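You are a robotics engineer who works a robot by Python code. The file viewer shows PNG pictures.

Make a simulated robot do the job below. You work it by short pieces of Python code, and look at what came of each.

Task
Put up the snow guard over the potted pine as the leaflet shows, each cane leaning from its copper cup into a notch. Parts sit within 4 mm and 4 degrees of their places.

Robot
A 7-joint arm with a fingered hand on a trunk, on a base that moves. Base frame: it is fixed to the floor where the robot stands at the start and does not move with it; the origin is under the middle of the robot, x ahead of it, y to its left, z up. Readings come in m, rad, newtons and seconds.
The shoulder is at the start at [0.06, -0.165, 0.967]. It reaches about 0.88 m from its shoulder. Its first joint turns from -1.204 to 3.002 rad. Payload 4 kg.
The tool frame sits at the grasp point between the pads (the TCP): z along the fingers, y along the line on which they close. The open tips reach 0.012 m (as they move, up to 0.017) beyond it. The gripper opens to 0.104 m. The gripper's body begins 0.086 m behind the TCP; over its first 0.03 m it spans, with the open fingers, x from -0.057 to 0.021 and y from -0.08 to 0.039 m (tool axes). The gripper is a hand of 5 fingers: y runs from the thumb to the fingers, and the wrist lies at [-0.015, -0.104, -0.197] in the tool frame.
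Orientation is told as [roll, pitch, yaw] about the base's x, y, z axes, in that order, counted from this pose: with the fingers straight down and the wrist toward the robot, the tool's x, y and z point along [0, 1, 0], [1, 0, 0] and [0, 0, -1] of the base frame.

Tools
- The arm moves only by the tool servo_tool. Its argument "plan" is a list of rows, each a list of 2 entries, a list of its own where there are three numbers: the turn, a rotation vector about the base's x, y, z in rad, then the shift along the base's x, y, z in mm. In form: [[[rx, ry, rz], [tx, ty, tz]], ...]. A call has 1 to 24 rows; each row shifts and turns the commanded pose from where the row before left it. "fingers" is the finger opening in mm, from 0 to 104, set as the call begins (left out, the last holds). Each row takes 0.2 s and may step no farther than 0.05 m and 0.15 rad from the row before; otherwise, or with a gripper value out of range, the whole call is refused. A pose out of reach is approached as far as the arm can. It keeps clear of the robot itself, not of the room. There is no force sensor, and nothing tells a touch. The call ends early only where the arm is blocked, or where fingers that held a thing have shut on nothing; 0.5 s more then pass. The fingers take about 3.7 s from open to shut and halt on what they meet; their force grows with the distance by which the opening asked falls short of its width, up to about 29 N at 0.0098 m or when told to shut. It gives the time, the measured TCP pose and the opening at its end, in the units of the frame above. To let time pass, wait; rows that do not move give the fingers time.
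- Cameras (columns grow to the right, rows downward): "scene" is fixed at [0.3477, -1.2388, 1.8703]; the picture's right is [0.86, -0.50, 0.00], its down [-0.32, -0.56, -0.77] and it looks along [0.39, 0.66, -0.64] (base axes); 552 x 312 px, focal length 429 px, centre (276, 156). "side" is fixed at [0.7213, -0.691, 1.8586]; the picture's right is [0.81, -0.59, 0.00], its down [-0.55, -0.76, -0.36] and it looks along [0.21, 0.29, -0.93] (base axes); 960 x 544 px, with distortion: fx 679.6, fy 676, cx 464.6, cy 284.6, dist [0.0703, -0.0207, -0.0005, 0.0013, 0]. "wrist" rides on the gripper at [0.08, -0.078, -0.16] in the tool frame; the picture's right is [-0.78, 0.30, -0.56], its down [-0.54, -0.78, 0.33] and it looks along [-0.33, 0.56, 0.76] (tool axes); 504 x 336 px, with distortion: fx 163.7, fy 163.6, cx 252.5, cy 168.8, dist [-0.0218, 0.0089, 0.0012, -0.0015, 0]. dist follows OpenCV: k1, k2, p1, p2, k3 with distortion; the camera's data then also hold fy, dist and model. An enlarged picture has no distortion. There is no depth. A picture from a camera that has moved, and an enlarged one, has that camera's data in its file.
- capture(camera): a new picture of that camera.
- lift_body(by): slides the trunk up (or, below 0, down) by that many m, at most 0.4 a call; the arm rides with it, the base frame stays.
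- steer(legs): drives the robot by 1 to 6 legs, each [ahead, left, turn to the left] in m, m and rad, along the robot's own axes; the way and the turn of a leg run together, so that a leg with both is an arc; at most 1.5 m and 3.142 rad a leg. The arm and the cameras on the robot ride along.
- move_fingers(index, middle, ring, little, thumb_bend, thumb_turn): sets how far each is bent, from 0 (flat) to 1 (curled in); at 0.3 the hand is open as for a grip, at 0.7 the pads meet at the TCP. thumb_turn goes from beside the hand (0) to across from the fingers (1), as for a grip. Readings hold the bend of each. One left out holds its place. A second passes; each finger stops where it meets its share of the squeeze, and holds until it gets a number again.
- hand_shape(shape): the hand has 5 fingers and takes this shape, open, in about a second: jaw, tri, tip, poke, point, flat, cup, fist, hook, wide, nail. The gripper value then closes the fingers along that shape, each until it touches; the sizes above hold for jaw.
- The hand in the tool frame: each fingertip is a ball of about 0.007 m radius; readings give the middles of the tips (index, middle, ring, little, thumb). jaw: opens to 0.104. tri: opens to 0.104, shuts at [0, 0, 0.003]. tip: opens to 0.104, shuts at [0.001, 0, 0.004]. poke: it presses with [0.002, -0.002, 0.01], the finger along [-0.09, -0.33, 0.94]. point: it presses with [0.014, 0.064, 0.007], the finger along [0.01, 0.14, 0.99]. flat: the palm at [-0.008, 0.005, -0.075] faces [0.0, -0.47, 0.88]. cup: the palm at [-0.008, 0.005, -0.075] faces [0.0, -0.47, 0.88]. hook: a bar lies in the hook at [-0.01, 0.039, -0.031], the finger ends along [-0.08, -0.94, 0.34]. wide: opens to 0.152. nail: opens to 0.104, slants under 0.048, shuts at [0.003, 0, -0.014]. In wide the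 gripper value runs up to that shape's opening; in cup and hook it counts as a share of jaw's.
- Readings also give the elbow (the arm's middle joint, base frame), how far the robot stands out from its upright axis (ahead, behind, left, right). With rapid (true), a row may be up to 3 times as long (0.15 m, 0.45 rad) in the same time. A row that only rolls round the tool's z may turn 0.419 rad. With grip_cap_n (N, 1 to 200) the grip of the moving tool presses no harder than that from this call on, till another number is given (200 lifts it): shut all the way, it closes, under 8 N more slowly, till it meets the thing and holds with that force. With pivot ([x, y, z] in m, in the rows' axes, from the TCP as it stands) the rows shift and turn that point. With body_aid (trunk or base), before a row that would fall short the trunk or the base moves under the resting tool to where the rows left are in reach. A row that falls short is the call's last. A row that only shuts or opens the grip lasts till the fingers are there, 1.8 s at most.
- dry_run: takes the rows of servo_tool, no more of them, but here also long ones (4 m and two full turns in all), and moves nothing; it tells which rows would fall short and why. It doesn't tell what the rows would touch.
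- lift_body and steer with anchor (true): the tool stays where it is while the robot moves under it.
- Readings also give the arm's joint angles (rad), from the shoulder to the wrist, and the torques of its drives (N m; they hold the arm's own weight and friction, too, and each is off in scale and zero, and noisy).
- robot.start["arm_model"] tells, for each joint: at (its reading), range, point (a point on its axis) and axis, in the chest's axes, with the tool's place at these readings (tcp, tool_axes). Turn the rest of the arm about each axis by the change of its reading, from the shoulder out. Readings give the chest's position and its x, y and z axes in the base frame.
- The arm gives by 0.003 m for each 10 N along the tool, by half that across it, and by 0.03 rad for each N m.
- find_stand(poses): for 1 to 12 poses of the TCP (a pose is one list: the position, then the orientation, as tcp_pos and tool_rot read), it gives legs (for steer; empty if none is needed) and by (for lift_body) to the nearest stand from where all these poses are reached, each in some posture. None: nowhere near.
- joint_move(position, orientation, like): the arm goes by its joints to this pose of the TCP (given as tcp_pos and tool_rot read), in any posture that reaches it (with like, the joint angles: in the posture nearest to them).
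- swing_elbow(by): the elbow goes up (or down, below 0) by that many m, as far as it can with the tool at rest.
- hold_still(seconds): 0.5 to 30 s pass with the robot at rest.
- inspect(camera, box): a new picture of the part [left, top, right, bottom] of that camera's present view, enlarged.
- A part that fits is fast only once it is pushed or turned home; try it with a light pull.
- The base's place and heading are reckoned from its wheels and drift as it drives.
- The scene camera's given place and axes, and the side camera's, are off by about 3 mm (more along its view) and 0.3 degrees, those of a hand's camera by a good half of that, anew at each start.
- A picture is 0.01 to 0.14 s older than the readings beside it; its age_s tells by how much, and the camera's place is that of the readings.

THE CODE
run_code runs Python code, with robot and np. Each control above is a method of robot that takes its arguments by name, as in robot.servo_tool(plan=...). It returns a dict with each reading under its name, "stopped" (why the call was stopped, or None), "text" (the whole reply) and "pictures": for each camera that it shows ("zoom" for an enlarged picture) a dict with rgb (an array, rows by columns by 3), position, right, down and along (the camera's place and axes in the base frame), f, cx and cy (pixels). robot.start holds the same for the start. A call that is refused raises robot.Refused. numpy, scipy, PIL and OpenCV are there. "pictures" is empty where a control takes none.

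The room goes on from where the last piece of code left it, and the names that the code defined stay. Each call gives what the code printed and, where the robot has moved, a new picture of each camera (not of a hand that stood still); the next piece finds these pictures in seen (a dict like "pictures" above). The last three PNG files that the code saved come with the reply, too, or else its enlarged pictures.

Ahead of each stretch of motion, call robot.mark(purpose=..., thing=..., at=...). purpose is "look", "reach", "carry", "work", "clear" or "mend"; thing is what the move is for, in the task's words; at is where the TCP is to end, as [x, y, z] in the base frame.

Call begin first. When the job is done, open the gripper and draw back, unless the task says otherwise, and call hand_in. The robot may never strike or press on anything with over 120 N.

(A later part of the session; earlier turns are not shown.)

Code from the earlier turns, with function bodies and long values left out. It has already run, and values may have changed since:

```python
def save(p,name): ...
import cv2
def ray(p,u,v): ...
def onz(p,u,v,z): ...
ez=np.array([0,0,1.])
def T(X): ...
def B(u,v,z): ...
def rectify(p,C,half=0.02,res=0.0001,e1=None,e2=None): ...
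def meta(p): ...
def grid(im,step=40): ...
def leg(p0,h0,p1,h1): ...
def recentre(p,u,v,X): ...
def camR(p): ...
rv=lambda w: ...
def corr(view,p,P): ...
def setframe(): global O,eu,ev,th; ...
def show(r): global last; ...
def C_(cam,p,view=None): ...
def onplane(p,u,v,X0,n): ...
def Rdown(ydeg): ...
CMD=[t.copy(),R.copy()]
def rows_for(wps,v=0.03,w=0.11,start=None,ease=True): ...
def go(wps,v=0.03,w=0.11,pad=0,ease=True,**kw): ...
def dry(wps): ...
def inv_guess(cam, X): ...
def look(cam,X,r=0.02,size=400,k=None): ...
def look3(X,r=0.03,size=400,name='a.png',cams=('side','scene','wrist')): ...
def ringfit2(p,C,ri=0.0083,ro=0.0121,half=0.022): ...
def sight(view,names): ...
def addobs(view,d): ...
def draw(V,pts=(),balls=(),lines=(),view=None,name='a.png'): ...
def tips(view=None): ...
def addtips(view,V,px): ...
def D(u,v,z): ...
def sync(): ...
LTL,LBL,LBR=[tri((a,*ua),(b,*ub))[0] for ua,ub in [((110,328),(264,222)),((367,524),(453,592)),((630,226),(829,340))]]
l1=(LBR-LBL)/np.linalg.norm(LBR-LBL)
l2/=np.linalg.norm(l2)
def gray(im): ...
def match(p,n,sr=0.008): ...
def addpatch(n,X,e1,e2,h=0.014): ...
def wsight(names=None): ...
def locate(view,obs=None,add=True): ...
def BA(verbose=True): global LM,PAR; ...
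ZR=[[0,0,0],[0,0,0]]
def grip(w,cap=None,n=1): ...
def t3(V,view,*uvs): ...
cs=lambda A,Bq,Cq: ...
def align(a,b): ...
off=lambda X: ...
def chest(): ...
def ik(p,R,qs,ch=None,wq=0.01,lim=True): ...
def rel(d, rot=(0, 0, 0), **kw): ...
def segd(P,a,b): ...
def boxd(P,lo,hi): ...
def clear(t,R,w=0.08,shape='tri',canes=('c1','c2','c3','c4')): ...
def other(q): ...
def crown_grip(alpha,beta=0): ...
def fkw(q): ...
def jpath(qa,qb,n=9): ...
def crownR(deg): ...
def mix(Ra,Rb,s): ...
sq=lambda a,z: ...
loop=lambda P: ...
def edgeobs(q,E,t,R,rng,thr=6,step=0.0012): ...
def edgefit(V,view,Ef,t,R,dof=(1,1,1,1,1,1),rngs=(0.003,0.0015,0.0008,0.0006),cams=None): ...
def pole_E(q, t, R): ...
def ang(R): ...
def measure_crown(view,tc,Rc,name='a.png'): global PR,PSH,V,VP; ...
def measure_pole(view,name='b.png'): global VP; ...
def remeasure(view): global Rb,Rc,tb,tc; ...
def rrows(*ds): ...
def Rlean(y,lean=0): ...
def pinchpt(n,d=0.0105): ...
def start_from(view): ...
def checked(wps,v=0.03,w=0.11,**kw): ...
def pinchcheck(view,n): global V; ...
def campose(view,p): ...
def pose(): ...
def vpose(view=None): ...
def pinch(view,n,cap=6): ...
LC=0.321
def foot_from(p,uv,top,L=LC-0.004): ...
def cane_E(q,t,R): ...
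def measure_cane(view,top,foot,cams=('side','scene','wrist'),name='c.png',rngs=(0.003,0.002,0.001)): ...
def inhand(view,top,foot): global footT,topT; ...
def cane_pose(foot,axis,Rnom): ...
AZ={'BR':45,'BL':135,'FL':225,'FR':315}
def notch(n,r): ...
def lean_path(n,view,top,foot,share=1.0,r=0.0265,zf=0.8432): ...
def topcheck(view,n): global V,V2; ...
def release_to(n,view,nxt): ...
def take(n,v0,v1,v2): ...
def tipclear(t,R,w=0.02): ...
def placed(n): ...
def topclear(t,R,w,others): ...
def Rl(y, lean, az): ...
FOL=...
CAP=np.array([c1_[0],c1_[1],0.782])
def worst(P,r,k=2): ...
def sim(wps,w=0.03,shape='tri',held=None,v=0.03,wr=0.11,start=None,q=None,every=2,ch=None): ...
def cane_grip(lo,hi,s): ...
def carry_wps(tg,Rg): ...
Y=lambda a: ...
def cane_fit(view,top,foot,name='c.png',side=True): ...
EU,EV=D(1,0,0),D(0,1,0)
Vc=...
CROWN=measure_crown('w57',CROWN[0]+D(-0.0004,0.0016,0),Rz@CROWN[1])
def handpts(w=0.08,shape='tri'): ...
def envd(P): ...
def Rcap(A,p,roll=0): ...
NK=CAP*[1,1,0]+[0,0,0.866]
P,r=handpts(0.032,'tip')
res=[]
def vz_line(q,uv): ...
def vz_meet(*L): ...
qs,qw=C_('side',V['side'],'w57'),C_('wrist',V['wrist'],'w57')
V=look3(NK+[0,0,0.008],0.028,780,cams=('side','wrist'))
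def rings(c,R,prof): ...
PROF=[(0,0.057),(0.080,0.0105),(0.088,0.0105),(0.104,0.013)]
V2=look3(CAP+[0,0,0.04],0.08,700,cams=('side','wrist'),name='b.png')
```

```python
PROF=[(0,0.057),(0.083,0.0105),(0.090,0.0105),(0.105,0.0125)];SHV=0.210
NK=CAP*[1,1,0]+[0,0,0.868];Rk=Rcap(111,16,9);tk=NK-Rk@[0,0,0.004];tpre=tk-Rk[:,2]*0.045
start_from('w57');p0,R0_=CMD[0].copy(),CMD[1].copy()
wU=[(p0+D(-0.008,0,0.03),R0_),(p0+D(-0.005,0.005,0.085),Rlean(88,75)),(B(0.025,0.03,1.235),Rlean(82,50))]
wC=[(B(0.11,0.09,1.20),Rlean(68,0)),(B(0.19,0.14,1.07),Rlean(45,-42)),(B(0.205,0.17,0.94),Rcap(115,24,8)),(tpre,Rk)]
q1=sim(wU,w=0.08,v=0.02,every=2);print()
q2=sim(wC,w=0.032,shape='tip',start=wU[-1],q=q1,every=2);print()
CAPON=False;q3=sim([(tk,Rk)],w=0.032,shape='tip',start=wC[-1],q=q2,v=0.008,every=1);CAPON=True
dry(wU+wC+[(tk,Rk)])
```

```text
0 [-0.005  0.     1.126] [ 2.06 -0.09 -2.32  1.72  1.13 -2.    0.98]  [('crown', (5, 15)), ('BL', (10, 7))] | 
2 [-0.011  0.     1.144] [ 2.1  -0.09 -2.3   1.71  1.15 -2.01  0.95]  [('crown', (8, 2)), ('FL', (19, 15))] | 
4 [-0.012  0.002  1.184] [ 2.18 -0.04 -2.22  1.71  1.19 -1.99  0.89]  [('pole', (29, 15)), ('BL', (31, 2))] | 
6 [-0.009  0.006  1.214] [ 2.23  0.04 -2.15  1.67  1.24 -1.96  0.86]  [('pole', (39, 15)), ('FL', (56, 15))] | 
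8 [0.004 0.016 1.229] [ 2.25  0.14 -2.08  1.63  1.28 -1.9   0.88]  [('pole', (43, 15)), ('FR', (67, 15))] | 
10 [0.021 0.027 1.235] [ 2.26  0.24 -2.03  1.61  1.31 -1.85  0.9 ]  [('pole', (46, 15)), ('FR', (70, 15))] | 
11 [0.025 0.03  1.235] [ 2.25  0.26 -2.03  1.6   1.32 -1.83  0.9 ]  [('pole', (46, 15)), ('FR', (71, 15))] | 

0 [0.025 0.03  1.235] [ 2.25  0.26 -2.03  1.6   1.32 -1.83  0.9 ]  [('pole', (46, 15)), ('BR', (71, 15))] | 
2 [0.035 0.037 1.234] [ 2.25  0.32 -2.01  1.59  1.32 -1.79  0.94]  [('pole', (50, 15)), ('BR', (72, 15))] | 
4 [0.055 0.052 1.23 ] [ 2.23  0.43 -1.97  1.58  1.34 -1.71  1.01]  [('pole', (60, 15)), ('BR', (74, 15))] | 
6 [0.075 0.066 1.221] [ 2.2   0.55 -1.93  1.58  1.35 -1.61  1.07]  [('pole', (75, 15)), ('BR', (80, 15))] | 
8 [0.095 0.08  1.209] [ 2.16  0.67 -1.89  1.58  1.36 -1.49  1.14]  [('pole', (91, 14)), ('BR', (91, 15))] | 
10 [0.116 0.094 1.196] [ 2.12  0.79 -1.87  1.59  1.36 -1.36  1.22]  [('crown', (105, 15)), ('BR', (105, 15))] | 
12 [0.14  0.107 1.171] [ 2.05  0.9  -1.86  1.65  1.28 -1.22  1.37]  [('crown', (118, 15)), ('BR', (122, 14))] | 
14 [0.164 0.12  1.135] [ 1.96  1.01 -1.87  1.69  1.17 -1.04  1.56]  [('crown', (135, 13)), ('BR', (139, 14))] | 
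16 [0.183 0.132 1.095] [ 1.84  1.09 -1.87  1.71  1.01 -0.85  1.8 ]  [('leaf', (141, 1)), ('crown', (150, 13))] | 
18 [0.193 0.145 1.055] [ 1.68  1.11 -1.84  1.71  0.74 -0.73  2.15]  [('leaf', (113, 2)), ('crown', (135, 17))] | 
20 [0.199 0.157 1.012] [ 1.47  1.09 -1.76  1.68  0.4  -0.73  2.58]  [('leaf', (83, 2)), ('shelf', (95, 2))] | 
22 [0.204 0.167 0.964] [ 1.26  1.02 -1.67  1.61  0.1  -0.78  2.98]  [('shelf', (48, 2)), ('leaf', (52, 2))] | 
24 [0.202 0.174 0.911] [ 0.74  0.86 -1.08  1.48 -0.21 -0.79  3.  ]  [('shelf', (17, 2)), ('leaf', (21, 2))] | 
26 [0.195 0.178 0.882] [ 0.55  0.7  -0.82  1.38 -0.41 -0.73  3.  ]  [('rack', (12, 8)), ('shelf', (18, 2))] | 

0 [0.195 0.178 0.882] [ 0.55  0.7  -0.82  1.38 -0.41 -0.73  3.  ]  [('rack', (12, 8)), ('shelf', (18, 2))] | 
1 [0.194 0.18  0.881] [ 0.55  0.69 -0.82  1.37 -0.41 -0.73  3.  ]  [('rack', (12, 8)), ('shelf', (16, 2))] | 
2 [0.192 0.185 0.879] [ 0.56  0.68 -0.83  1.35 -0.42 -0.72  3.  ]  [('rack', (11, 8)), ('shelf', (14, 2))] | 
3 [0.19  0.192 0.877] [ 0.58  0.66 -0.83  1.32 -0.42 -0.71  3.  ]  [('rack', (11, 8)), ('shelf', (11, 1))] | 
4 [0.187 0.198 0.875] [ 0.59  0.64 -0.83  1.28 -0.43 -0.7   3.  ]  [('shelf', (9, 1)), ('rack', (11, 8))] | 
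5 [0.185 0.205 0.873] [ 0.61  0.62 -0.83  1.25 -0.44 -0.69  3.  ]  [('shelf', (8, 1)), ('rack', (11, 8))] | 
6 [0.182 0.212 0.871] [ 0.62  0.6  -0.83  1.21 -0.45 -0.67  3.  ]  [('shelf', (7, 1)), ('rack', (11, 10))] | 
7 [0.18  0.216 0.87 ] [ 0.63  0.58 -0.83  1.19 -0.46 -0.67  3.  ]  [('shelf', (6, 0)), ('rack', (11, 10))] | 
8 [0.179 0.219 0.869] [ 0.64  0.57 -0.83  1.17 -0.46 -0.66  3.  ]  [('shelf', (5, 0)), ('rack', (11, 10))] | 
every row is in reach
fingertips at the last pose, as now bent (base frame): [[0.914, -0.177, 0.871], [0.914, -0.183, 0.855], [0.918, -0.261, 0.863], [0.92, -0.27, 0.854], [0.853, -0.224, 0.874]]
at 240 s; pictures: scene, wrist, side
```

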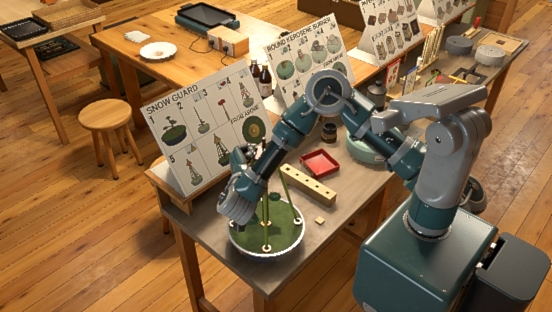

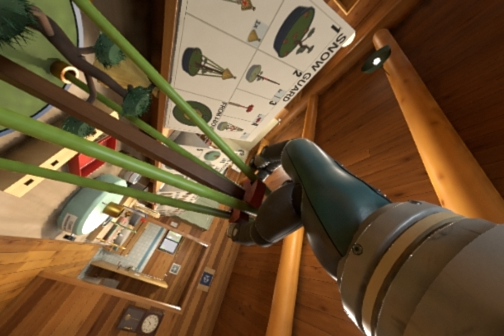

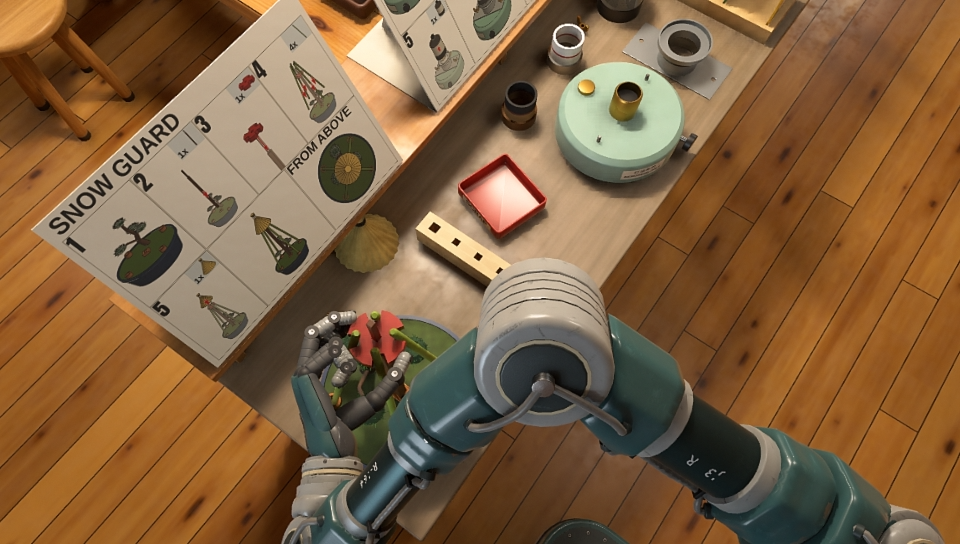

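```python
def family(t,R,seeds):
    for s in seeds:
        q,e,el,wr=ik(t,R,s,lim=False);alt=np.array([q[4]+np.pi,-q[5],q[6]-np.pi])
        print('   ',q.round(2),'alt',alt.round(2),round(e,1),'elbow',el.round(2),'wrist',wr.round(2))
print('grasp');family(tk,Rk,[[1.3,1,-1.9,1.2,-0.3,-0.8,3.4],[1.0,0.85,-1.4,1.2,-0.3,-0.7,3.3],[0.64,0.57,-0.83,1.17,-0.46,-0.66,3.0],[0.45,0.3,-0.4,1.17,-0.5,-0.6,2.8]])
for A in (90,111,130,150,170):
  for z in (1.29,1.187):
    print('place',A,z);family(B(0,0,z),Rcap(A,16,9),[[1.7,1.1,-1.7,2.3,0.1,-1.5,3.0],[1.0,0.9,-1.2,2.3,0,-1.5,2.6],[0.6,0.4,-0.7,2.3,0,-1.5,2.2]])
```

```text
grasp
    [ 1.14  0.68 -1.81  1.17 -0.26 -0.82  3.62] alt [2.88 0.82 0.48] 0.0 elbow [ 0.27 -0.23  1.11] wrist [0.15 0.   0.92]
    [ 0.92  0.68 -1.41  1.17 -0.35 -0.77  3.38] alt [2.79 0.77 0.24] 0.0 elbow [ 0.27 -0.26  1.06] wrist [0.15 0.   0.92]
    [ 0.64  0.57 -0.83  1.17 -0.46 -0.66  3.  ] alt [ 2.68  0.66 -0.14] 0.0 elbow [ 0.25 -0.29  1.  ] wrist [0.15 0.   0.92]
    [ 0.5   0.41 -0.46  1.17 -0.5  -0.56  2.68] alt [ 2.64  0.56 -0.46] 0.0 elbow [ 0.2  -0.31  0.96] wrist [0.15 0.   0.92]
place 90 1.29
    [ 1.76  0.47 -1.36  2.13  0.6  -2.37  3.2 ] alt [3.74 2.37 0.06] 0.0 elbow [ 0.21 -0.17  1.29] wrist [-0.11 -0.19  1.35]
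    [ 1.41  0.33 -1.    2.13  0.01 -2.48  2.66] alt [ 3.15  2.48 -0.48] 0.0 elbow [ 0.17 -0.15  1.19] wrist [-0.11 -0.19  1.35]
    [ 1.19  0.16 -0.77  2.13 -0.49 -2.41  2.21] alt [ 2.65  2.41 -0.93] 0.0 elbow [ 0.11 -0.16  1.11] wrist [-0.11 -0.19  1.35]
place 90 1.187
    [ 1.53  0.48 -1.47  2.2   0.38 -2.36  3.3 ] alt [3.53 2.36 0.16] 0.0 elbow [ 0.21 -0.17  1.22] wrist [-0.11 -0.19  1.24]
    [ 1.16  0.38 -1.12  2.2  -0.17 -2.4   2.77] alt [ 2.97  2.4  -0.37] 0.0 elbow [ 0.18 -0.18  1.11] wrist [-0.11 -0.19  1.24]
    [ 0.87  0.19 -0.83  2.2  -0.66 -2.25  2.31] alt [ 2.49  2.25 -0.83] 0.0 elbow [ 0.12 -0.21  1.02] wrist [-0.11 -0.19  1.24]
place 111 1.29
    [ 1.87  0.74 -1.43  2.31  0.69 -1.92  3.1 ] alt [ 3.84  1.92 -0.04] 0.0 elbow [ 0.29 -0.23  1.31] wrist [-0.03 -0.21  1.35]
    [ 1.37  0.56 -0.89  2.31  0.32 -2.14  2.66] alt [ 3.46  2.14 -0.48] 0.0 elbow [ 0.24 -0.18  1.18] wrist [-0.03 -0.21  1.35]
    [ 1.09  0.27 -0.58  2.31 -0.11 -2.19  2.17] alt [ 3.03  2.19 -0.97] 0.0 elbow [ 0.16 -0.18  1.09] wrist [-0.03 -0.21  1.35]
place 111 1.187
    [ 1.64  0.74 -1.57  2.39  0.4  -1.92  3.22] alt [3.54 1.92 0.08] 0.0 elbow [ 0.29 -0.22  1.24] wrist [-0.03 -0.21  1.24]
    [ 1.11  0.63 -1.03  2.39  0.07 -2.02  2.76] alt [ 3.22  2.02 -0.39] 0.0 elbow [ 0.26 -0.22  1.11] wrist [-0.03 -0.21  1.24]
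    [ 0.75  0.34 -0.65  2.39 -0.28 -1.97  2.26] alt [ 2.86  1.97 -0.88] 0.0 elbow [ 0.18 -0.24  1.  ] wrist [-0.03 -0.21  1.24]
place 130 1.29
    [ 1.9   1.   -1.46  2.36  0.75 -1.42  2.9 ] alt [ 3.89  1.42 -0.25] 0.0 elbow [ 0.35 -0.29  1.29] wrist [ 0.04 -0.21  1.35]
    [ 1.34  0.84 -0.82  2.36  0.62 -1.67  2.59] alt [ 3.76  1.67 -0.55] 0.0 elbow [ 0.32 -0.24  1.19] wrist [ 0.04 -0.21  1.35]
    [ 1.    0.43 -0.38  2.36  0.34 -1.91  2.13] alt [ 3.48  1.91 -1.01] 0.0 elbow [ 0.21 -0.21  1.07] wrist [ 0.04 -0.21  1.35]
place 130 1.187
    [ 1.69  1.02 -1.64  2.44  0.39 -1.38  3.06] alt [ 3.53  1.38 -0.08] 0.0 elbow [ 0.35 -0.29  1.25] wrist [ 0.04 -0.21  1.24]
    [ 1.09  0.93 -0.98  2.44  0.32 -1.51  2.72] alt [ 3.47  1.51 -0.42] 0.0 elbow [ 0.34 -0.28  1.14] wrist [ 0.04 -0.21  1.24]
    [ 0.65  0.54 -0.44  2.44  0.17 -1.64  2.2 ] alt [ 3.31  1.64 -0.94] 0.0 elbow [ 0.24 -0.28  1.  ] wrist [ 0.04 -0.21  1.24]
place 150 1.29
    [ 1.9   1.19 -1.5   2.27  0.95 -0.89  2.52] alt [ 4.09  0.89 -0.62] 0.0 elbow [ 0.38 -0.34  1.28] wrist [ 0.11 -0.19  1.35]
    [ 1.28  1.07 -0.78  2.27  0.94 -1.13  2.32] alt [ 4.08  1.13 -0.83] 0.0 elbow [ 0.36 -0.31  1.19] wrist [ 0.11 -0.19  1.35]
    [ 0.9   0.58 -0.2   2.27  0.79 -1.57  1.94] alt [ 3.93  1.57 -1.2 ] 0.0 elbow [ 0.26 -0.24  1.07] wrist [ 0.11 -0.19  1.35]
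place 150 1.187
    [ 1.75  1.23 -1.71  2.35  0.5  -0.77  2.78] alt [ 3.64  0.77 -0.36] 0.0 elbow [ 0.39 -0.35  1.25] wrist [ 0.11 -0.19  1.24]
    [ 1.12  1.18 -1.01  2.35  0.6  -0.89  2.51] alt [ 3.75  0.89 -0.63] 0.0 elbow [ 0.38 -0.35  1.18] wrist [ 0.11 -0.19  1.24]
    [ 0.56  0.72 -0.25  2.35  0.66 -1.25  1.98] alt [ 3.8   1.25 -1.17] 0.0 elbow [ 0.29 -0.32  1.02] wrist [ 0.11 -0.19  1.24]
place 170 1.29
    [ 1.63  1.23 -1.25  2.07  1.55 -0.65  1.75] alt [ 4.69  0.65 -1.39] 0.0 elbow [ 0.39 -0.35  1.24] wrist [ 0.17 -0.14  1.35]
    [ 1.02  0.98 -0.46  2.07  1.38 -1.03  1.7 ] alt [ 4.52  1.03 -1.44] 0.0 elbow [ 0.35 -0.3   1.14] wrist [ 0.17 -0.14  1.35]
    [ 0.87  0.52 -0.03  2.07  1.15 -1.51  1.54] alt [ 4.3   1.51 -1.6 ] 0.0 elbow [ 0.24 -0.24  1.05] wrist [ 0.17 -0.14  1.35]
place 170 1.187
    [ 1.78  1.28 -1.75  2.14  1.27 -0.32  1.9 ] alt [ 4.41  0.32 -1.24] 0.0 elbow [ 0.39 -0.37  1.25] wrist [ 0.17 -0.14  1.24]
    [ 1.03  1.22 -0.89  2.14  1.3  -0.56  1.74] alt [ 4.44  0.56 -1.41] 0.0 elbow [ 0.39 -0.36  1.17] wrist [ 0.17 -0.14  1.24]
    [ 0.54  0.56 -0.02  2.14  1.13 -1.27  1.41] alt [ 4.27  1.27 -1.73] 0.0 elbow [ 0.25 -0.31  0.99] wrist [ 0.17 -0.14  1.24]
at 240 s; pictures: none, as the robot has not moved
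```

```python
for dz in (0.14,0.2):
    print('dz',dz)
    wC=[(B(0.11,0.09,1.21),Rlean(68,0)),(B(0.18,0.14,0.98+dz),Rlean(45,-42)),(tpre+[0,0,dz+0.005],Rk)]
    q2=sim(wC,w=0.032,shape='tip',start=wU[-1],q=q1,every=6)
    c=chest();ch=(c[0]-[0,0,dz],c[1])
    CAPON=False;q3=sim([(tk,Rk)],w=0.032,shape='tip',start=(tpre+[0,0,0.005],Rk),q=q2,v=0.008,every=4,ch=ch)
    print(ik(tk,Rk,q3,ch)[2:])
    wD=[(tk+D(-0.004,-0.032,0.003),Rk),(tk+D(-0.008,-0.065,0.04),Rk),(tk+D(-0.01,-0.095,0.11),Rcap(118,16,9)),(B(0.15,0.09,1.22),Rcap(130,16,9)),(B(0.08,0.045,1.295),Rcap(135,16,9)),(B(0,0,1.29),Rcap(135,16,9)),(B(0,0,1.19),Rcap(135,16,9))]
    q4=sim(wD,w=0.02,shape='tip',start=(tk,Rk),q=q3,every=3,ch=ch);CAPON=True
    print(ik(*wD[-1],q4,ch)[2:])
```

```text
dz 0.14
0 [0.025 0.03  1.235] [ 2.25  0.26 -2.03  1.6   1.32 -1.83  0.9 ]  [('pole', (46, 15)), ('BR', (71, 15))] | 
6 [0.077 0.067 1.225] [ 2.21  0.56 -1.93  1.58  1.35 -1.6   1.07]  [('pole', (78, 15)), ('BR', (84, 15))] | 
12 [0.139 0.108 1.187] [ 2.07  0.9  -1.85  1.63  1.31 -1.23  1.37]  [('crown', (123, 15)), ('BR', (127, 15))] | 
18 [0.183 0.146 1.107] [ 1.78  1.11 -1.82  1.73  0.83 -0.81  2.12]  [('leaf', (137, 2)), ('crown', (144, 17))] | 
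24 [0.194 0.177 1.031] [ 1.1   0.99 -1.33  1.69  0.03 -0.95  3.  ]  [('leaf', (78, 2)), ('FR', (79, 17))] | 
25 [0.195 0.178 1.027] [ 1.01  0.97 -1.24  1.68 -0.01 -0.96  3.  ]  [('FR', (74, 17)), ('leaf', (75, 2))] | 
0 [0.195 0.178 0.887] [ 1.01  0.97 -1.24  1.68 -0.01 -0.96  3.  ]  [('shelf', (15, 2)), ('rack', (17, 8))] | 
4 [0.187 0.198 0.878] [ 1.02  0.9  -1.24  1.59 -0.02 -0.94  3.  ]  [('shelf', (7, 1)), ('rack', (13, 8))] | 
8 [0.179 0.219 0.869] [ 1.03  0.83 -1.25  1.49 -0.03 -0.91  2.99]  [('shelf', (5, 0)), ('rack', (11, 10))] | 
(array([ 0.3129, -0.2678,  0.969 ]), array([0.1486, 0.0041, 0.9249]))
0 [0.179 0.219 0.869] [ 1.03  0.83 -1.25  1.49 -0.03 -0.91  2.99]  [('shelf', (5, 0)), ('rack', (11, 10))] | 
3 [0.173 0.167 0.888] [ 0.98  0.95 -1.21  1.74 -0.03 -1.04  2.99]  [('FR', (27, 17)), ('shelf', (27, 2))] | 
6 [0.17  0.126 0.968] [ 1.08  1.12 -1.17  1.96  0.19 -1.02  2.85]  [('FR', (69, 17)), ('shelf', (82, 2))] | 
9 [0.165 0.111 1.057] [ 1.25  1.19 -1.1   2.02  0.48 -1.03  2.64]  [('FR', (108, 17)), ('crown', (113, 17))] | 
12 [0.159 0.103 1.149] [ 1.43  1.18 -1.03  1.97  0.77 -1.08  2.4 ]  [('crown', (123, 13)), ('BR', (130, 13))] | 
15 [0.148 0.088 1.228] [ 1.59  1.12 -0.96  1.89  0.98 -1.18  2.23]  [('pole', (144, 14)), ('BR', (145, 15))] | 
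18 [0.091 0.051 1.293] [ 1.76  1.   -0.93  1.89  1.07 -1.36  2.23]  [('pole', (130, 15)), ('BR', (146, 9))] | 
21 [0.006 0.003 1.292] [ 1.84  0.86 -0.96  2.06  1.03 -1.55  2.46]  [('pole', (83, 8)), ('FR', (102, 8))] | 
24 [0.    0.    1.232] [ 1.73  0.92 -1.    2.21  0.93 -1.5   2.56]  [('pole', (39, 7)), ('FR', (47, 8))] | 
26 [0.   0.   1.19] [ 1.64  0.97 -1.03  2.29  0.84 -1.46  2.62]  [('pole', (5, 2)), ('FR', (19, 7))] | 
(array([ 0.3432, -0.2732,  1.1118]), array([ 0.0592, -0.2084,  1.2458]))
dz 0.2
0 [0.025 0.03  1.235] [ 2.25  0.26 -2.03  1.6   1.32 -1.83  0.9 ]  [('pole', (46, 15)), ('BR', (71, 15))] | 
6 [0.077 0.067 1.221] [ 2.2   0.56 -1.93  1.58  1.35 -1.6   1.07]  [('pole', (76, 15)), ('BR', (81, 15))] | 
12 [0.139 0.108 1.201] [ 2.09  0.89 -1.84  1.61  1.33 -1.25  1.35]  [('crown', (130, 15)), ('BR', (131, 15))] | 
18 [0.183 0.146 1.172] [ 1.91  1.1  -1.81  1.71  1.   -0.89  1.99]  [('leaf', (169, 2)), ('crown', (170, 14))] | 
24 [0.194 0.177 1.092] [ 1.39  1.04 -1.56  1.75  0.2  -0.98  3.  ]  [('crown', (82, 17)), ('FR', (91, 17))] | 
25 [0.195 0.178 1.087] [ 1.28  1.02 -1.44  1.74  0.15 -1.01  3.  ]  [('crown', (78, 17)), ('FR', (85, 17))] | 
0 [0.195 0.178 0.887] [ 1.28  1.02 -1.44  1.74  0.15 -1.01  3.  ]  [('shelf', (15, 2)), ('rack', (17, 8))] | 
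4 [0.187 0.198 0.878] [ 1.27  0.96 -1.44  1.65  0.14 -0.99  3.  ]  [('shelf', (7, 1)), ('rack', (13, 8))] | 
8 [0.179 0.219 0.869] [ 1.27  0.89 -1.44  1.57  0.13 -0.96  3.  ]  [('shelf', (5, 0)), ('rack', (11, 10))] | 
(array([ 0.3263, -0.2602,  0.9627]), array([0.1486, 0.0041, 0.9249]))
0 [0.179 0.219 0.869] [ 1.27  0.89 -1.44  1.57  0.13 -0.96  3.  ]  [('shelf', (5, 0)), ('rack', (11, 10))] | 
3 [0.173 0.167 0.888] [ 1.24  1.01 -1.39  1.8   0.13 -1.08  2.99]  [('FR', (27, 17)), ('shelf', (27, 2))] | 
6 [0.17  0.126 0.968] [ 1.37  1.16 -1.33  1.98  0.36 -1.06  2.82]  [('FR', (69, 17)), ('shelf', (82, 2))] | 
9 [0.165 0.111 1.057] [ 1.54  1.19 -1.26  1.99  0.64 -1.07  2.59]  [('FR', (108, 17)), ('crown', (113, 17))] | 
12 [0.159 0.103 1.149] [ 1.71  1.14 -1.18  1.89  0.91 -1.13  2.35]  [('crown', (123, 13)), ('BR', (130, 13))] | 
15 [0.148 0.088 1.228] [ 1.85  1.07 -1.11  1.77  1.09 -1.22  2.17]  [('pole', (144, 14)), ('BR', (145, 15))] | 
18 [0.091 0.051 1.293] [ 2.    0.94 -1.07  1.73  1.17 -1.37  2.18]  [('pole', (130, 15)), ('BR', (146, 9))] | 
21 [0.006 0.003 1.292] [ 2.07  0.83 -1.08  1.89  1.14 -1.52  2.42]  [('pole', (83, 8)), ('FR', (102, 8))] | 
24 [0.    0.    1.232] [ 1.97  0.89 -1.11  2.07  1.07 -1.48  2.53]  [('pole', (39, 7)), ('FR', (47, 8))] | 
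26 [0.   0.   1.19] [ 1.9   0.94 -1.14  2.17  1.   -1.44  2.59]  [('pole', (5, 2)), ('FR', (19, 7))] | 
(array([ 0.3379, -0.2792,  1.1039]), array([ 0.0592, -0.2084,  1.2458]))
at 240 s; pictures: none, as the robot has not moved
```

```python
start_from('w57');robot.mark(purpose='clear',thing='crown',at=wU[-1][0].tolist())
rows=[ZR]*4+rows_for(wU,v=0.02)[0];d=robot.dry_run(plan=rows)['text'];print(d[:100])
if d.startswith('every'):
    show(robot.servo_tool(plan=rows,fingers=84));CMD[0],CMD[1]=wU[-1]
    locate('w58',add=False);CROWN=measure_crown('w58',*CROWN)
    ims=[]
    for n in ('BL','BR','FL','FR'):
        Vx={c:look(c,LM[n],0.02,300) for c in ('side','scene')};ims.append(np.vstack([draw({c:Vx[c]},[LM[n]*[1,1,0]+[0,0,0.8422]],view='w58',name=None) for c in Vx]))
    save(np.hstack(ims),'b.png')
```

```text
every row is in reach
fingertips at the last pose, as now bent (base frame): [[0.784, -0.392, 1.225]
t 244.4 stopped None tcp [0.7912, -0.4277, 1.2352] T [0.0269 0.0315 1.2352] rot [-0.876, -0.006, 1.716] w 0.0863
 q [2.267, 0.244, -2.039, 1.602, 1.326, -1.829, 0.913] elbow [ 0.1423 -0.2155  1.4339] tau [17.18, 1.34, 5.33, -3.75, -0.8, -0.54, -0.1]
 tips [[0.0101, 0.0489, 0.0052], [-0.008, 0.0492, 0.0043], [-0.0252, -0.0071, -0.0557], [-0.0358, -0.0086, -0.0616], [0.0, -0.0504, 0.0038]] bend [0.38, 0.38, 0.95, 0.96, 0.37, 0.98]
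 extra {"joints allow a turn about the tool's z of": [1.047, -2.094]}
w58 corr mm/mrad [-1.0116  0.1409  0.0838  0.9873  1.3743  2.0225] {'L01': 0.18, 'L02': 0.06, 'L04': 0.08, 'L05': 0.02, 'L06': 0.18, 'L08': 0.01, 'L09': 0.02, 'L10': 0.14, 'L11': 0.25, 'L12': 0.1, 'L13': 0.1, 'L14': 0.01, 'BR': 7.38, 'FR': 0.03}
  fit {'side': (14, 28, 0.18), 'scene': (163, 185, 0.09), 'wrist': (181, 194, 0.07)}
crown top [ 0.0002 -0.0004  1.1322] lean u,v -0.21 -0.40 yaw -179.83 hole bottom [ 0.0003 -0.0003  1.1202]
at 244 s; pictures: scene, wrist, side, a.png, b.png
```

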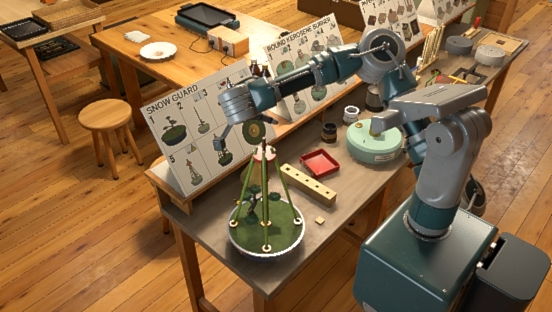

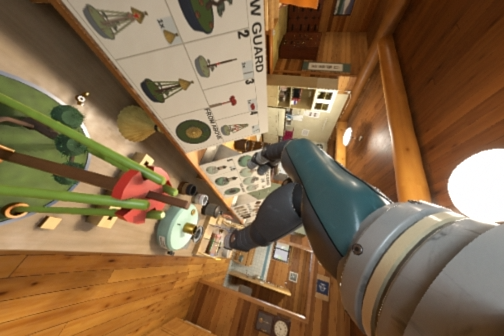

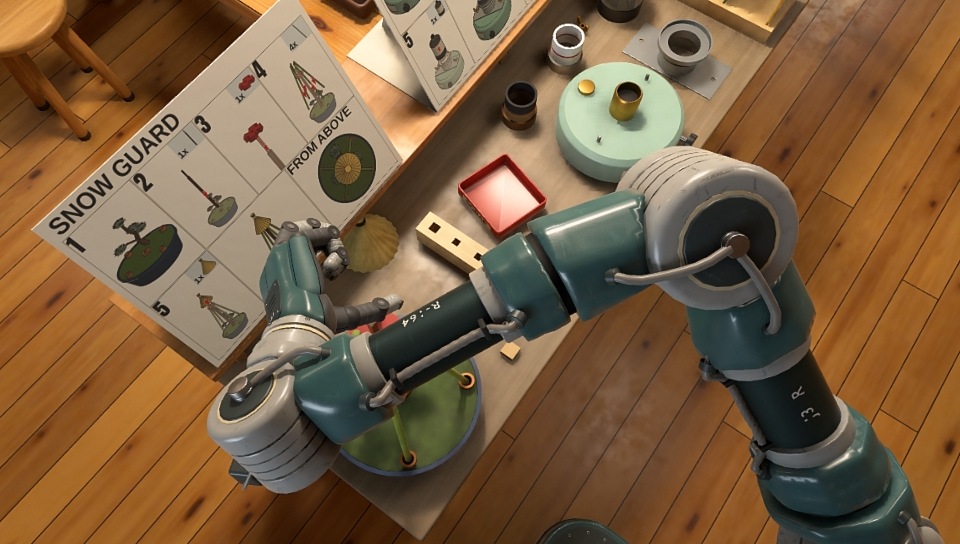

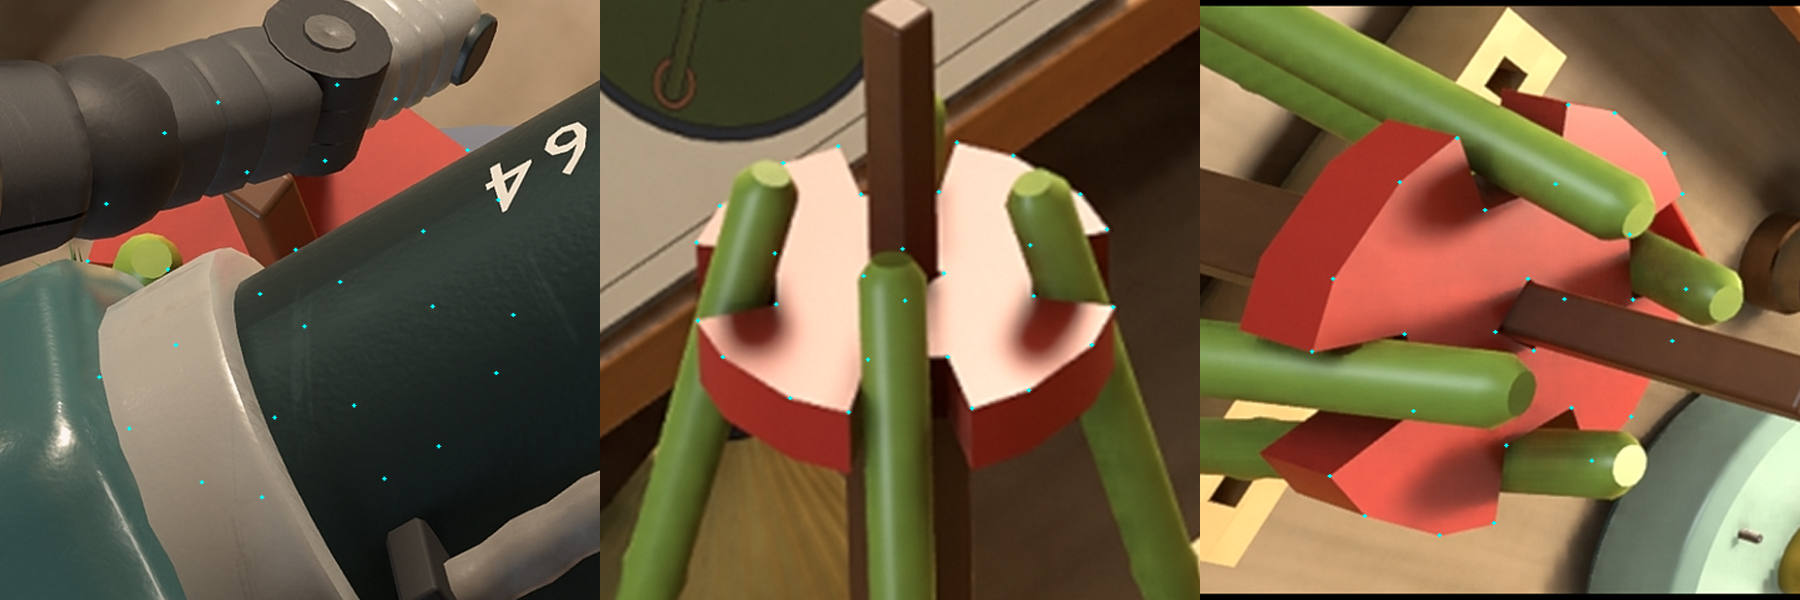

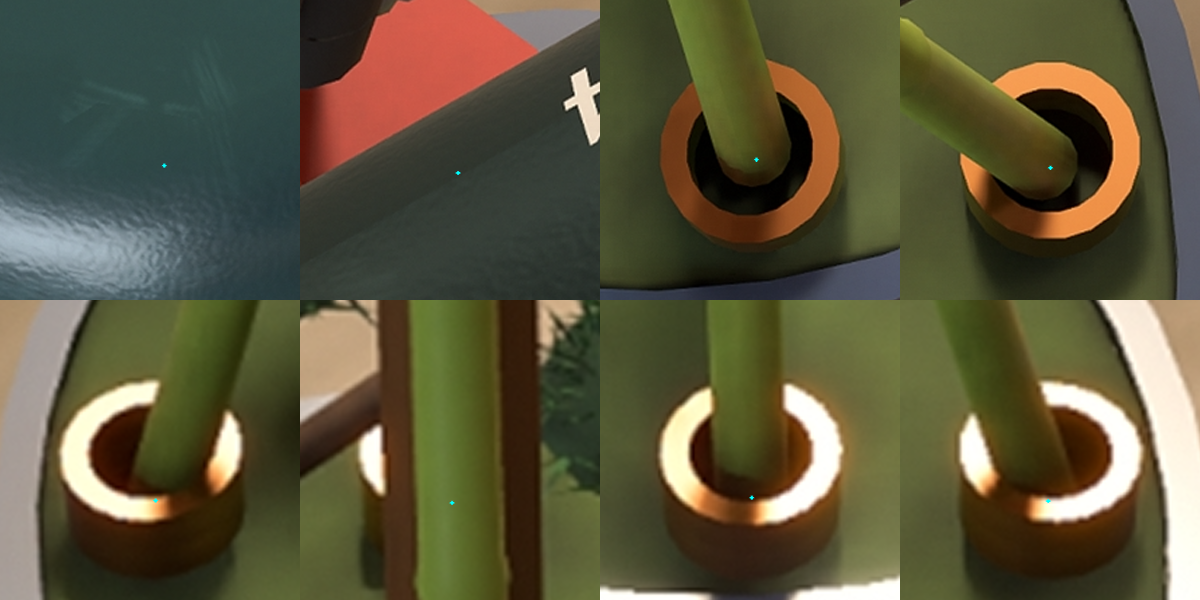

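```python
r=robot.inspect(camera='side',box=[305,125,390,210]);p=r['pictures']['zoom'];q=C_('side',p,'w58');nl=np.cross(l1,l2)
Cc=onplane(q,483,279,LBL,nl);print(T(Cc),l1,l2)
im,n=rectify(q,Cc,0.06,0.0001,e1=l1,e2=l2);save(im,'a.png')
ims=[]
for uv in ((498,95),(628,280),(467,459),(328,279)):
    X=onplane(q,*uv,LBL,nl);e1=(X-Cc)/np.linalg.norm(X-Cc);print(np.linalg.norm(X-Cc));e2=np.cross(nl,e1)
    ims.append(rectify(q,X,0.008,0.00004,e1=e1,e2=e2)[0])
save((255*(np.hstack(ims)/255.)**0.6).astype(np.uint8),'b.png')
```

```text
[0.2074 0.2493 0.962 ] [ 0.9578  0.2872 -0.0145] [-0.1301  0.4778  0.8688]
0.04284213354922564
0.042996486922602904
0.04292418929615572
0.04327240055064158
at 244 s; pictures: a.png, b.png
```

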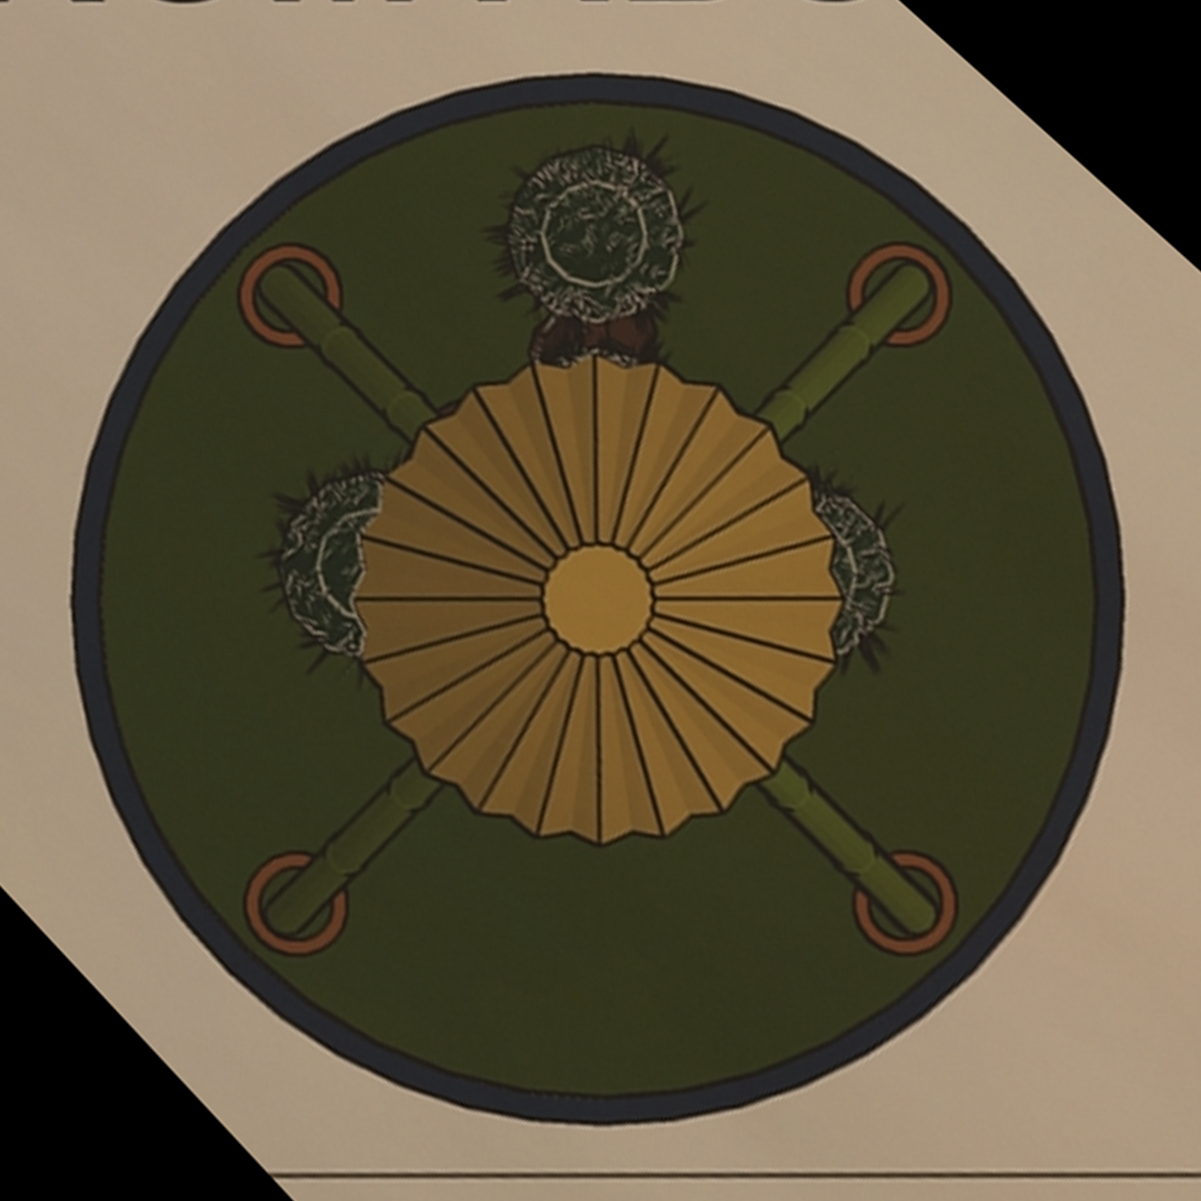

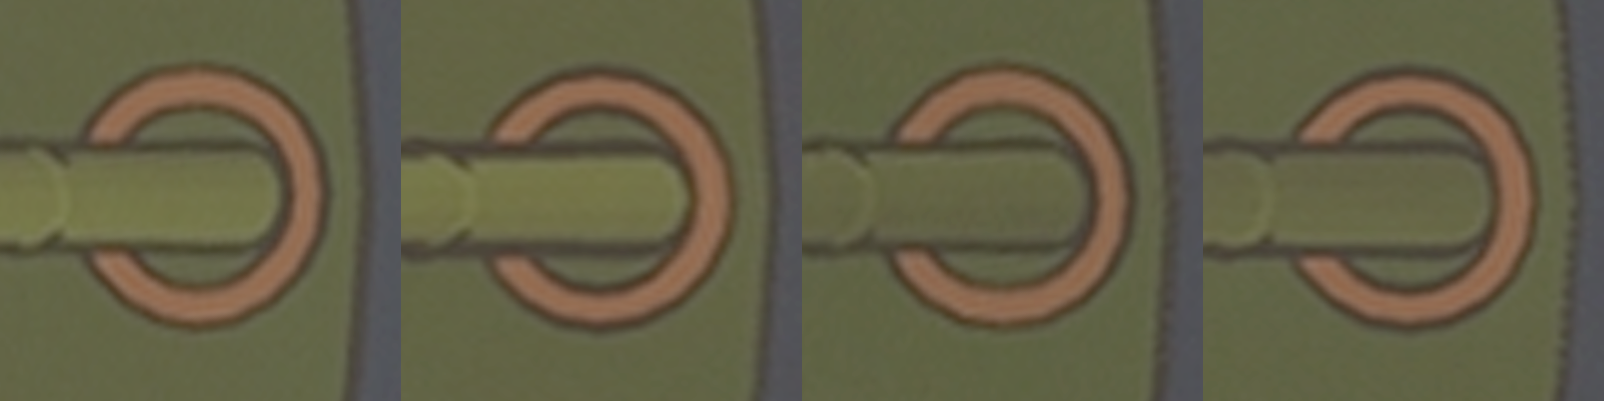

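```python
TOPS={'BL':t3(V,'w58',None,(769,175),(1638,217)),'FL':t3(V,'w58',None,(893,267),(1522,388)),'FR':t3(V,'w58',None,(1035,184),(1629,464))}
TOPS['BR']=onz(C_('wrist',V['wrist'],'w58'),1722-1200,302,1.1522);print(T(TOPS['BR']))
def eout(n):return D(np.cos(np.radians(AZ[n])),np.sin(np.radians(AZ[n])),0)
def footfit(n,view,cams=('side','scene','wrist'),f0=None,Vx=None):
    c0=LM[n]*[1,1,0]+[0,0,0.8422];f=c0.copy() if f0 is None else f0;top=TOPS[n];e=eout(n);tn=np.cross(ez,e)
    if Vx is None:
        Vx={}
        for c in cams:
            try:Vx[c]=look(c,f*0.92+top*0.08,0.035,400)
            except Exception as ex:pass
    Q={c:C_(c,p,view) for c,p in Vx.items()}
    for rng in (0.003,0.0015,0.001):
        R=align(ez,top-f);rows=[]
        for c,q in Q.items():
            d=R.T@(q['position']-f);s=np.cross(d,ez);s/=np.linalg.norm(s);sw=R@s;cen=[]
            for z0 in np.arange(0.012,0.06,0.004):
                o=[]
                for k in (1,-1):
                    ob=edgeobs(q,[(k*s*0.0046+[0,0,z0],k*s*0.0046+[0,0,z0+0.004])],f,R,rng,thr=4)
                    if ob:o.append(np.median([(onplane(q,*u,f,np.cross(sw,R[:,2]))-f)@sw for m,u,_,_ in ob]))
                if len(o)==2 and abs(o[0]-o[1]-0.0093)<0.0006:cen.append((o[0]+o[1])/2/(1-z0/LC))
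            if len(cen)>=3:rows.append((c,sw,np.median(cen),len(cen),np.std(cen)))
        A_=np.array([[x[1]@e,x[1]@tn] for x in rows]+[[0.03,0],[0,0.03]]);b_=np.array([x[2] for x in rows]+[0,0])
        x=np.linalg.lstsq(A_,b_,rcond=None)[0];f=f+e*x[0]+tn*x[1]
    o=np.array([(f-c0)@e,(f-c0)@tn])*1000
    print(n,'out,tang mm',o.round(2),'off leaflet %.1f'%np.hypot(o[0]-3.8,o[1]),[(r_[0],a.round(2).tolist(),round(k*1000,2),r_[3],round(r_[4]*1000,2)) for r_,a,k in zip(rows,A_,b_-A_@x)])
    im=draw(Vx,[f],lines=[(f,top)],view=view,name=None);return f,np.pad(im,((0,0),(0,1200-im.shape[1]),(0,0))) if im.shape[1]<=1200 else cv2.resize(im,(1200,400))
FEET={};ims=[]
for n in ('FL','FR','BR'):
    FEET[n],im=footfit(n,'w58');ims.append(im)
FEET['BL'],im=footfit('BL','w55',Vx=Vc);ims.append(im)
footfit('BL','w58',cams=('scene',))
save(np.vstack(ims),'c.png')
```

```text
[-0.0123  0.0146  1.1508] res [0.1343 0.1343]
   [-0.0135 -0.0119  1.149 ] res [0.4835 0.4835]
   [ 0.0131 -0.0155  1.1501] res [0.1171 0.1171]
[0.0121 0.0111 1.1522]
FL out,tang mm [-1.28 -0.25] off leaflet 5.1 [('side', [0.17, -0.98], np.float64(0.0), 11, np.float64(0.04)), ('scene', [-0.01, -1.0], np.float64(-0.0), 12, np.float64(0.11))]
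FR out,tang mm [-0.9   0.37] off leaflet 4.7 [('side', [-0.69, -0.7], np.float64(-0.1), 12, np.float64(0.17)), ('scene', [-0.96, -0.17], np.float64(0.15), 12, np.float64(0.13)), ('wrist', [-0.82, 0.53], np.float64(-0.09), 8, np.float64(0.02))]
BR out,tang mm [-1.39 -1.63] off leaflet 5.4 [('wrist', [0.64, 0.75], np.float64(-0.0), 8, np.float64(0.31))]
BL out,tang mm [-1.19 -0.89] off leaflet 5.1 [('side', [0.9, -0.38], np.float64(0.06), 6, np.float64(0.05)), ('scene', [0.95, -0.19], np.float64(-0.01), 6, np.float64(0.17)), ('wrist', [0.88, -0.41], np.float64(-0.05), 11, np.float64(0.08))]
BL out,tang mm [-0.88  0.18] off leaflet 4.7 [('scene', [0.95, -0.19], np.float64(-0.0), 7, np.float64(0.1))]
at 244 s; pictures: c.png
```

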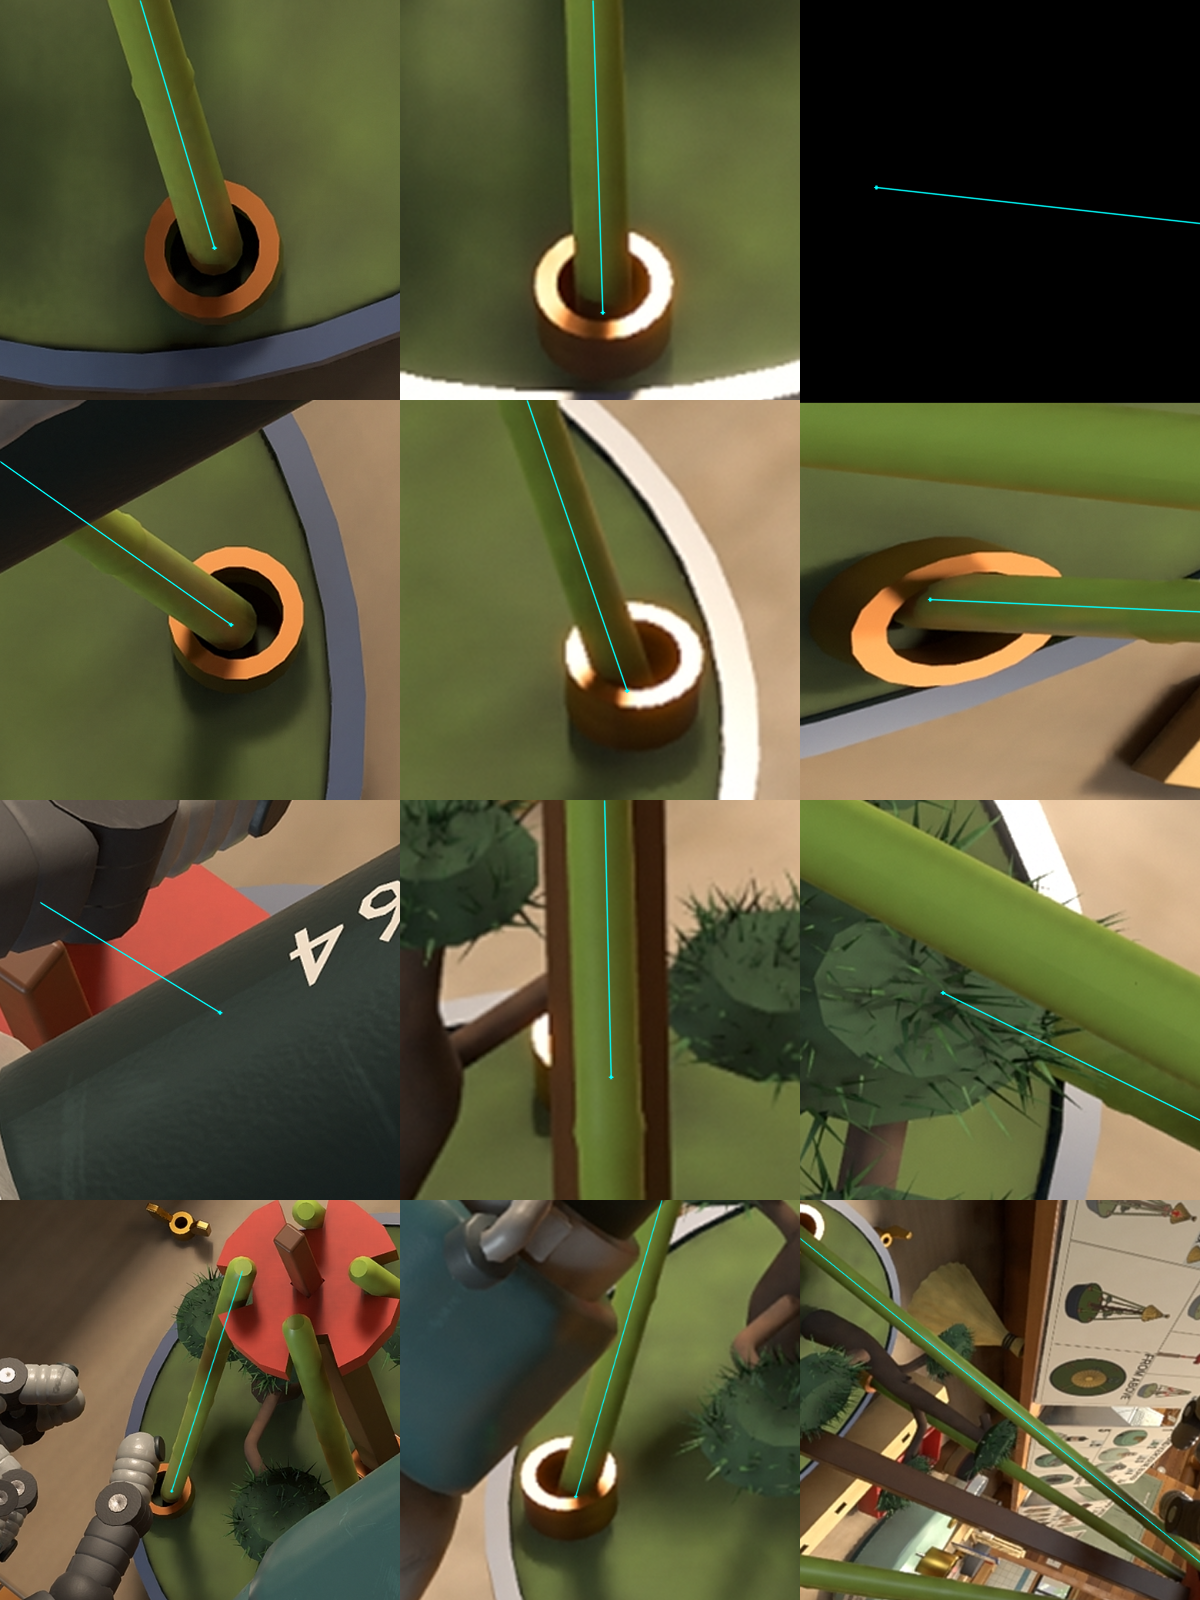

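```python
for n in FEET:FEET[n]=LM[n]*[1,1,0]+[0,0,0.8422]-eout(n)*0.0009+np.cross(ez,eout(n))*{'FL':-0.0002,'FR':0.0003,'BR':0,'BL':-0.0004}[n]
def placed(n):return FEET[n],TOPS[n]-(TOPS[n]-FEET[n])/LC*0.002
PSH=CROWN[0]-CROWN[1][:,2]*0.0125;PTOP=PSH+[0,0,0.0623]
envd1=envd
def envd(P):
    o=envd1(P);Q=T(P);rr=np.hypot(Q[:,0],Q[:,1])
    o['pot']=np.hypot(np.maximum(0,rr-0.123),np.maximum(0,Q[:,2]-0.845))
    o['cups']=np.min([np.hypot(np.maximum(0,np.linalg.norm((P-LM[n])[:,:2],axis=1)-0.012),np.maximum(0,Q[:,2]-0.852)) for n in AZ],0)
    o['trunk']=np.min([segd(P,B(0,0.055,0.84),FOL[2])-0.012]+[segd(P,B(0,0.05,0.885),f)-0.005 for f in FOL],0)
    return o
WN=0.032
def nudge_pose(n,fing,R,gap=0,h=0.031,tip=None):
    f,t=placed(n);a=(t-f)/np.linalg.norm(t-f);e=eout(n);nr=e-a*(e@a);nr/=np.linalg.norm(nr)
    rb=0.0069 if fing=='i' else 0.0080
    c=f+a*h-nr*(rb+0.0047)-e*gap
    if tip is None:tip=np.array([0.001,WN/2+0.007,0.004]) if fing=='i' else np.array([0,-WN/2-0.007,0.003])
    return c-R@tip,R
P,r=handpts(WN,'tip');segi=np.arange(len(P))//7
qseed={1:[1.6,-0.2,-2.2,1.3,1.0,-1.7,0.6],-1:[1.0,0.9,-1.4,1.5,0.3,-0.7,2.3]}
for n in ('BL','FL','FR','BR'):
    out=[]
    for fing in 'it':
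      for y in range(-20,181,10):
        for lean in (-75,-60,-45,-30,45,60,70,80):
            t,R=nudge_pose(n,fing,Rlean(y,lean));o=envd(t+P@R.T);own=segi==(2 if fing=='i' else 15+1)
            m={k:(d-r).min()*1000 for k,d in o.items()}
            cs_=2 if fing=='i' else 15
            d=(o[n]-r)*1000;m[n]=d[np.abs(segi-cs_)>1].min();shaft=d[(np.abs(segi-cs_)==1)].min();dist=d[segi==cs_][:-1].min()-d[segi==cs_][-1]
            s=min(min(v for k,v in m.items() if k not in('cups',)),shaft*4,m['cups']+5)
            if s>9 and dist>-0.1:out.append((fing,y,lean,round(s)))
    print(n,out)
```

```text
BL [('t', 110, 70, 15), ('t', 110, 80, 15), ('t', 120, 80, 14)]
FL [('i', -10, -45, 12), ('i', 0, -45, 13), ('i', 10, -45, 14), ('i', 10, -30, 9), ('i', 20, -45, 15), ('i', 20, -30, 10), ('i', 30, -45, 15), ('i', 30, -30, 11), ('i', 40, -45, 15), ('i', 40, -30, 10), ('i', 50, -45, 15), ('i', 50, -30, 10), ('i', 50, 70, 10), ('i', 50, 80, 15), ('i', 60, -45, 15), ('i', 60, -30, 9), ('i', 60, 70, 11), ('i', 60, 80, 15), ('i', 70, -45, 15), ('i', 70, 70, 11), ('i', 70, 80, 15), ('i', 80, -45, 15), ('i', 80, 70, 11), ('i', 80, 80, 15), ('i', 90, 70, 10), ('i', 90, 80, 13), ('i', 100, 80, 12)]
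FR [('i', 80, -45, 12), ('i', 90, -45, 13), ('i', 90, 70, 11), ('i', 90, 80, 10), ('i', 100, -45, 14), ('i', 100, -30, 9), ('i', 100, 70, 11), ('i', 100, 80, 15), ('i', 110, -45, 13), ('i', 110, -30, 10), ('i', 110, 70, 12), ('i', 110, 80, 15), ('i', 120, -45, 10), ('i', 120, 70, 12), ('i', 120, 80, 15), ('i', 130, 70, 12), ('i', 130, 80, 15), ('i', 140, 70, 11), ('i', 140, 80, 15), ('i', 150, 70, 11), ('i', 150, 80, 15), ('i', 160, 70, 11), ('i', 160, 80, 15), ('i', 170, 70, 11), ('i', 170, 80, 15), ('i', 180, 70, 10), ('i', 180, 80, 13)]
BR []
at 244 s; pictures: none, as the robot has not moved
```

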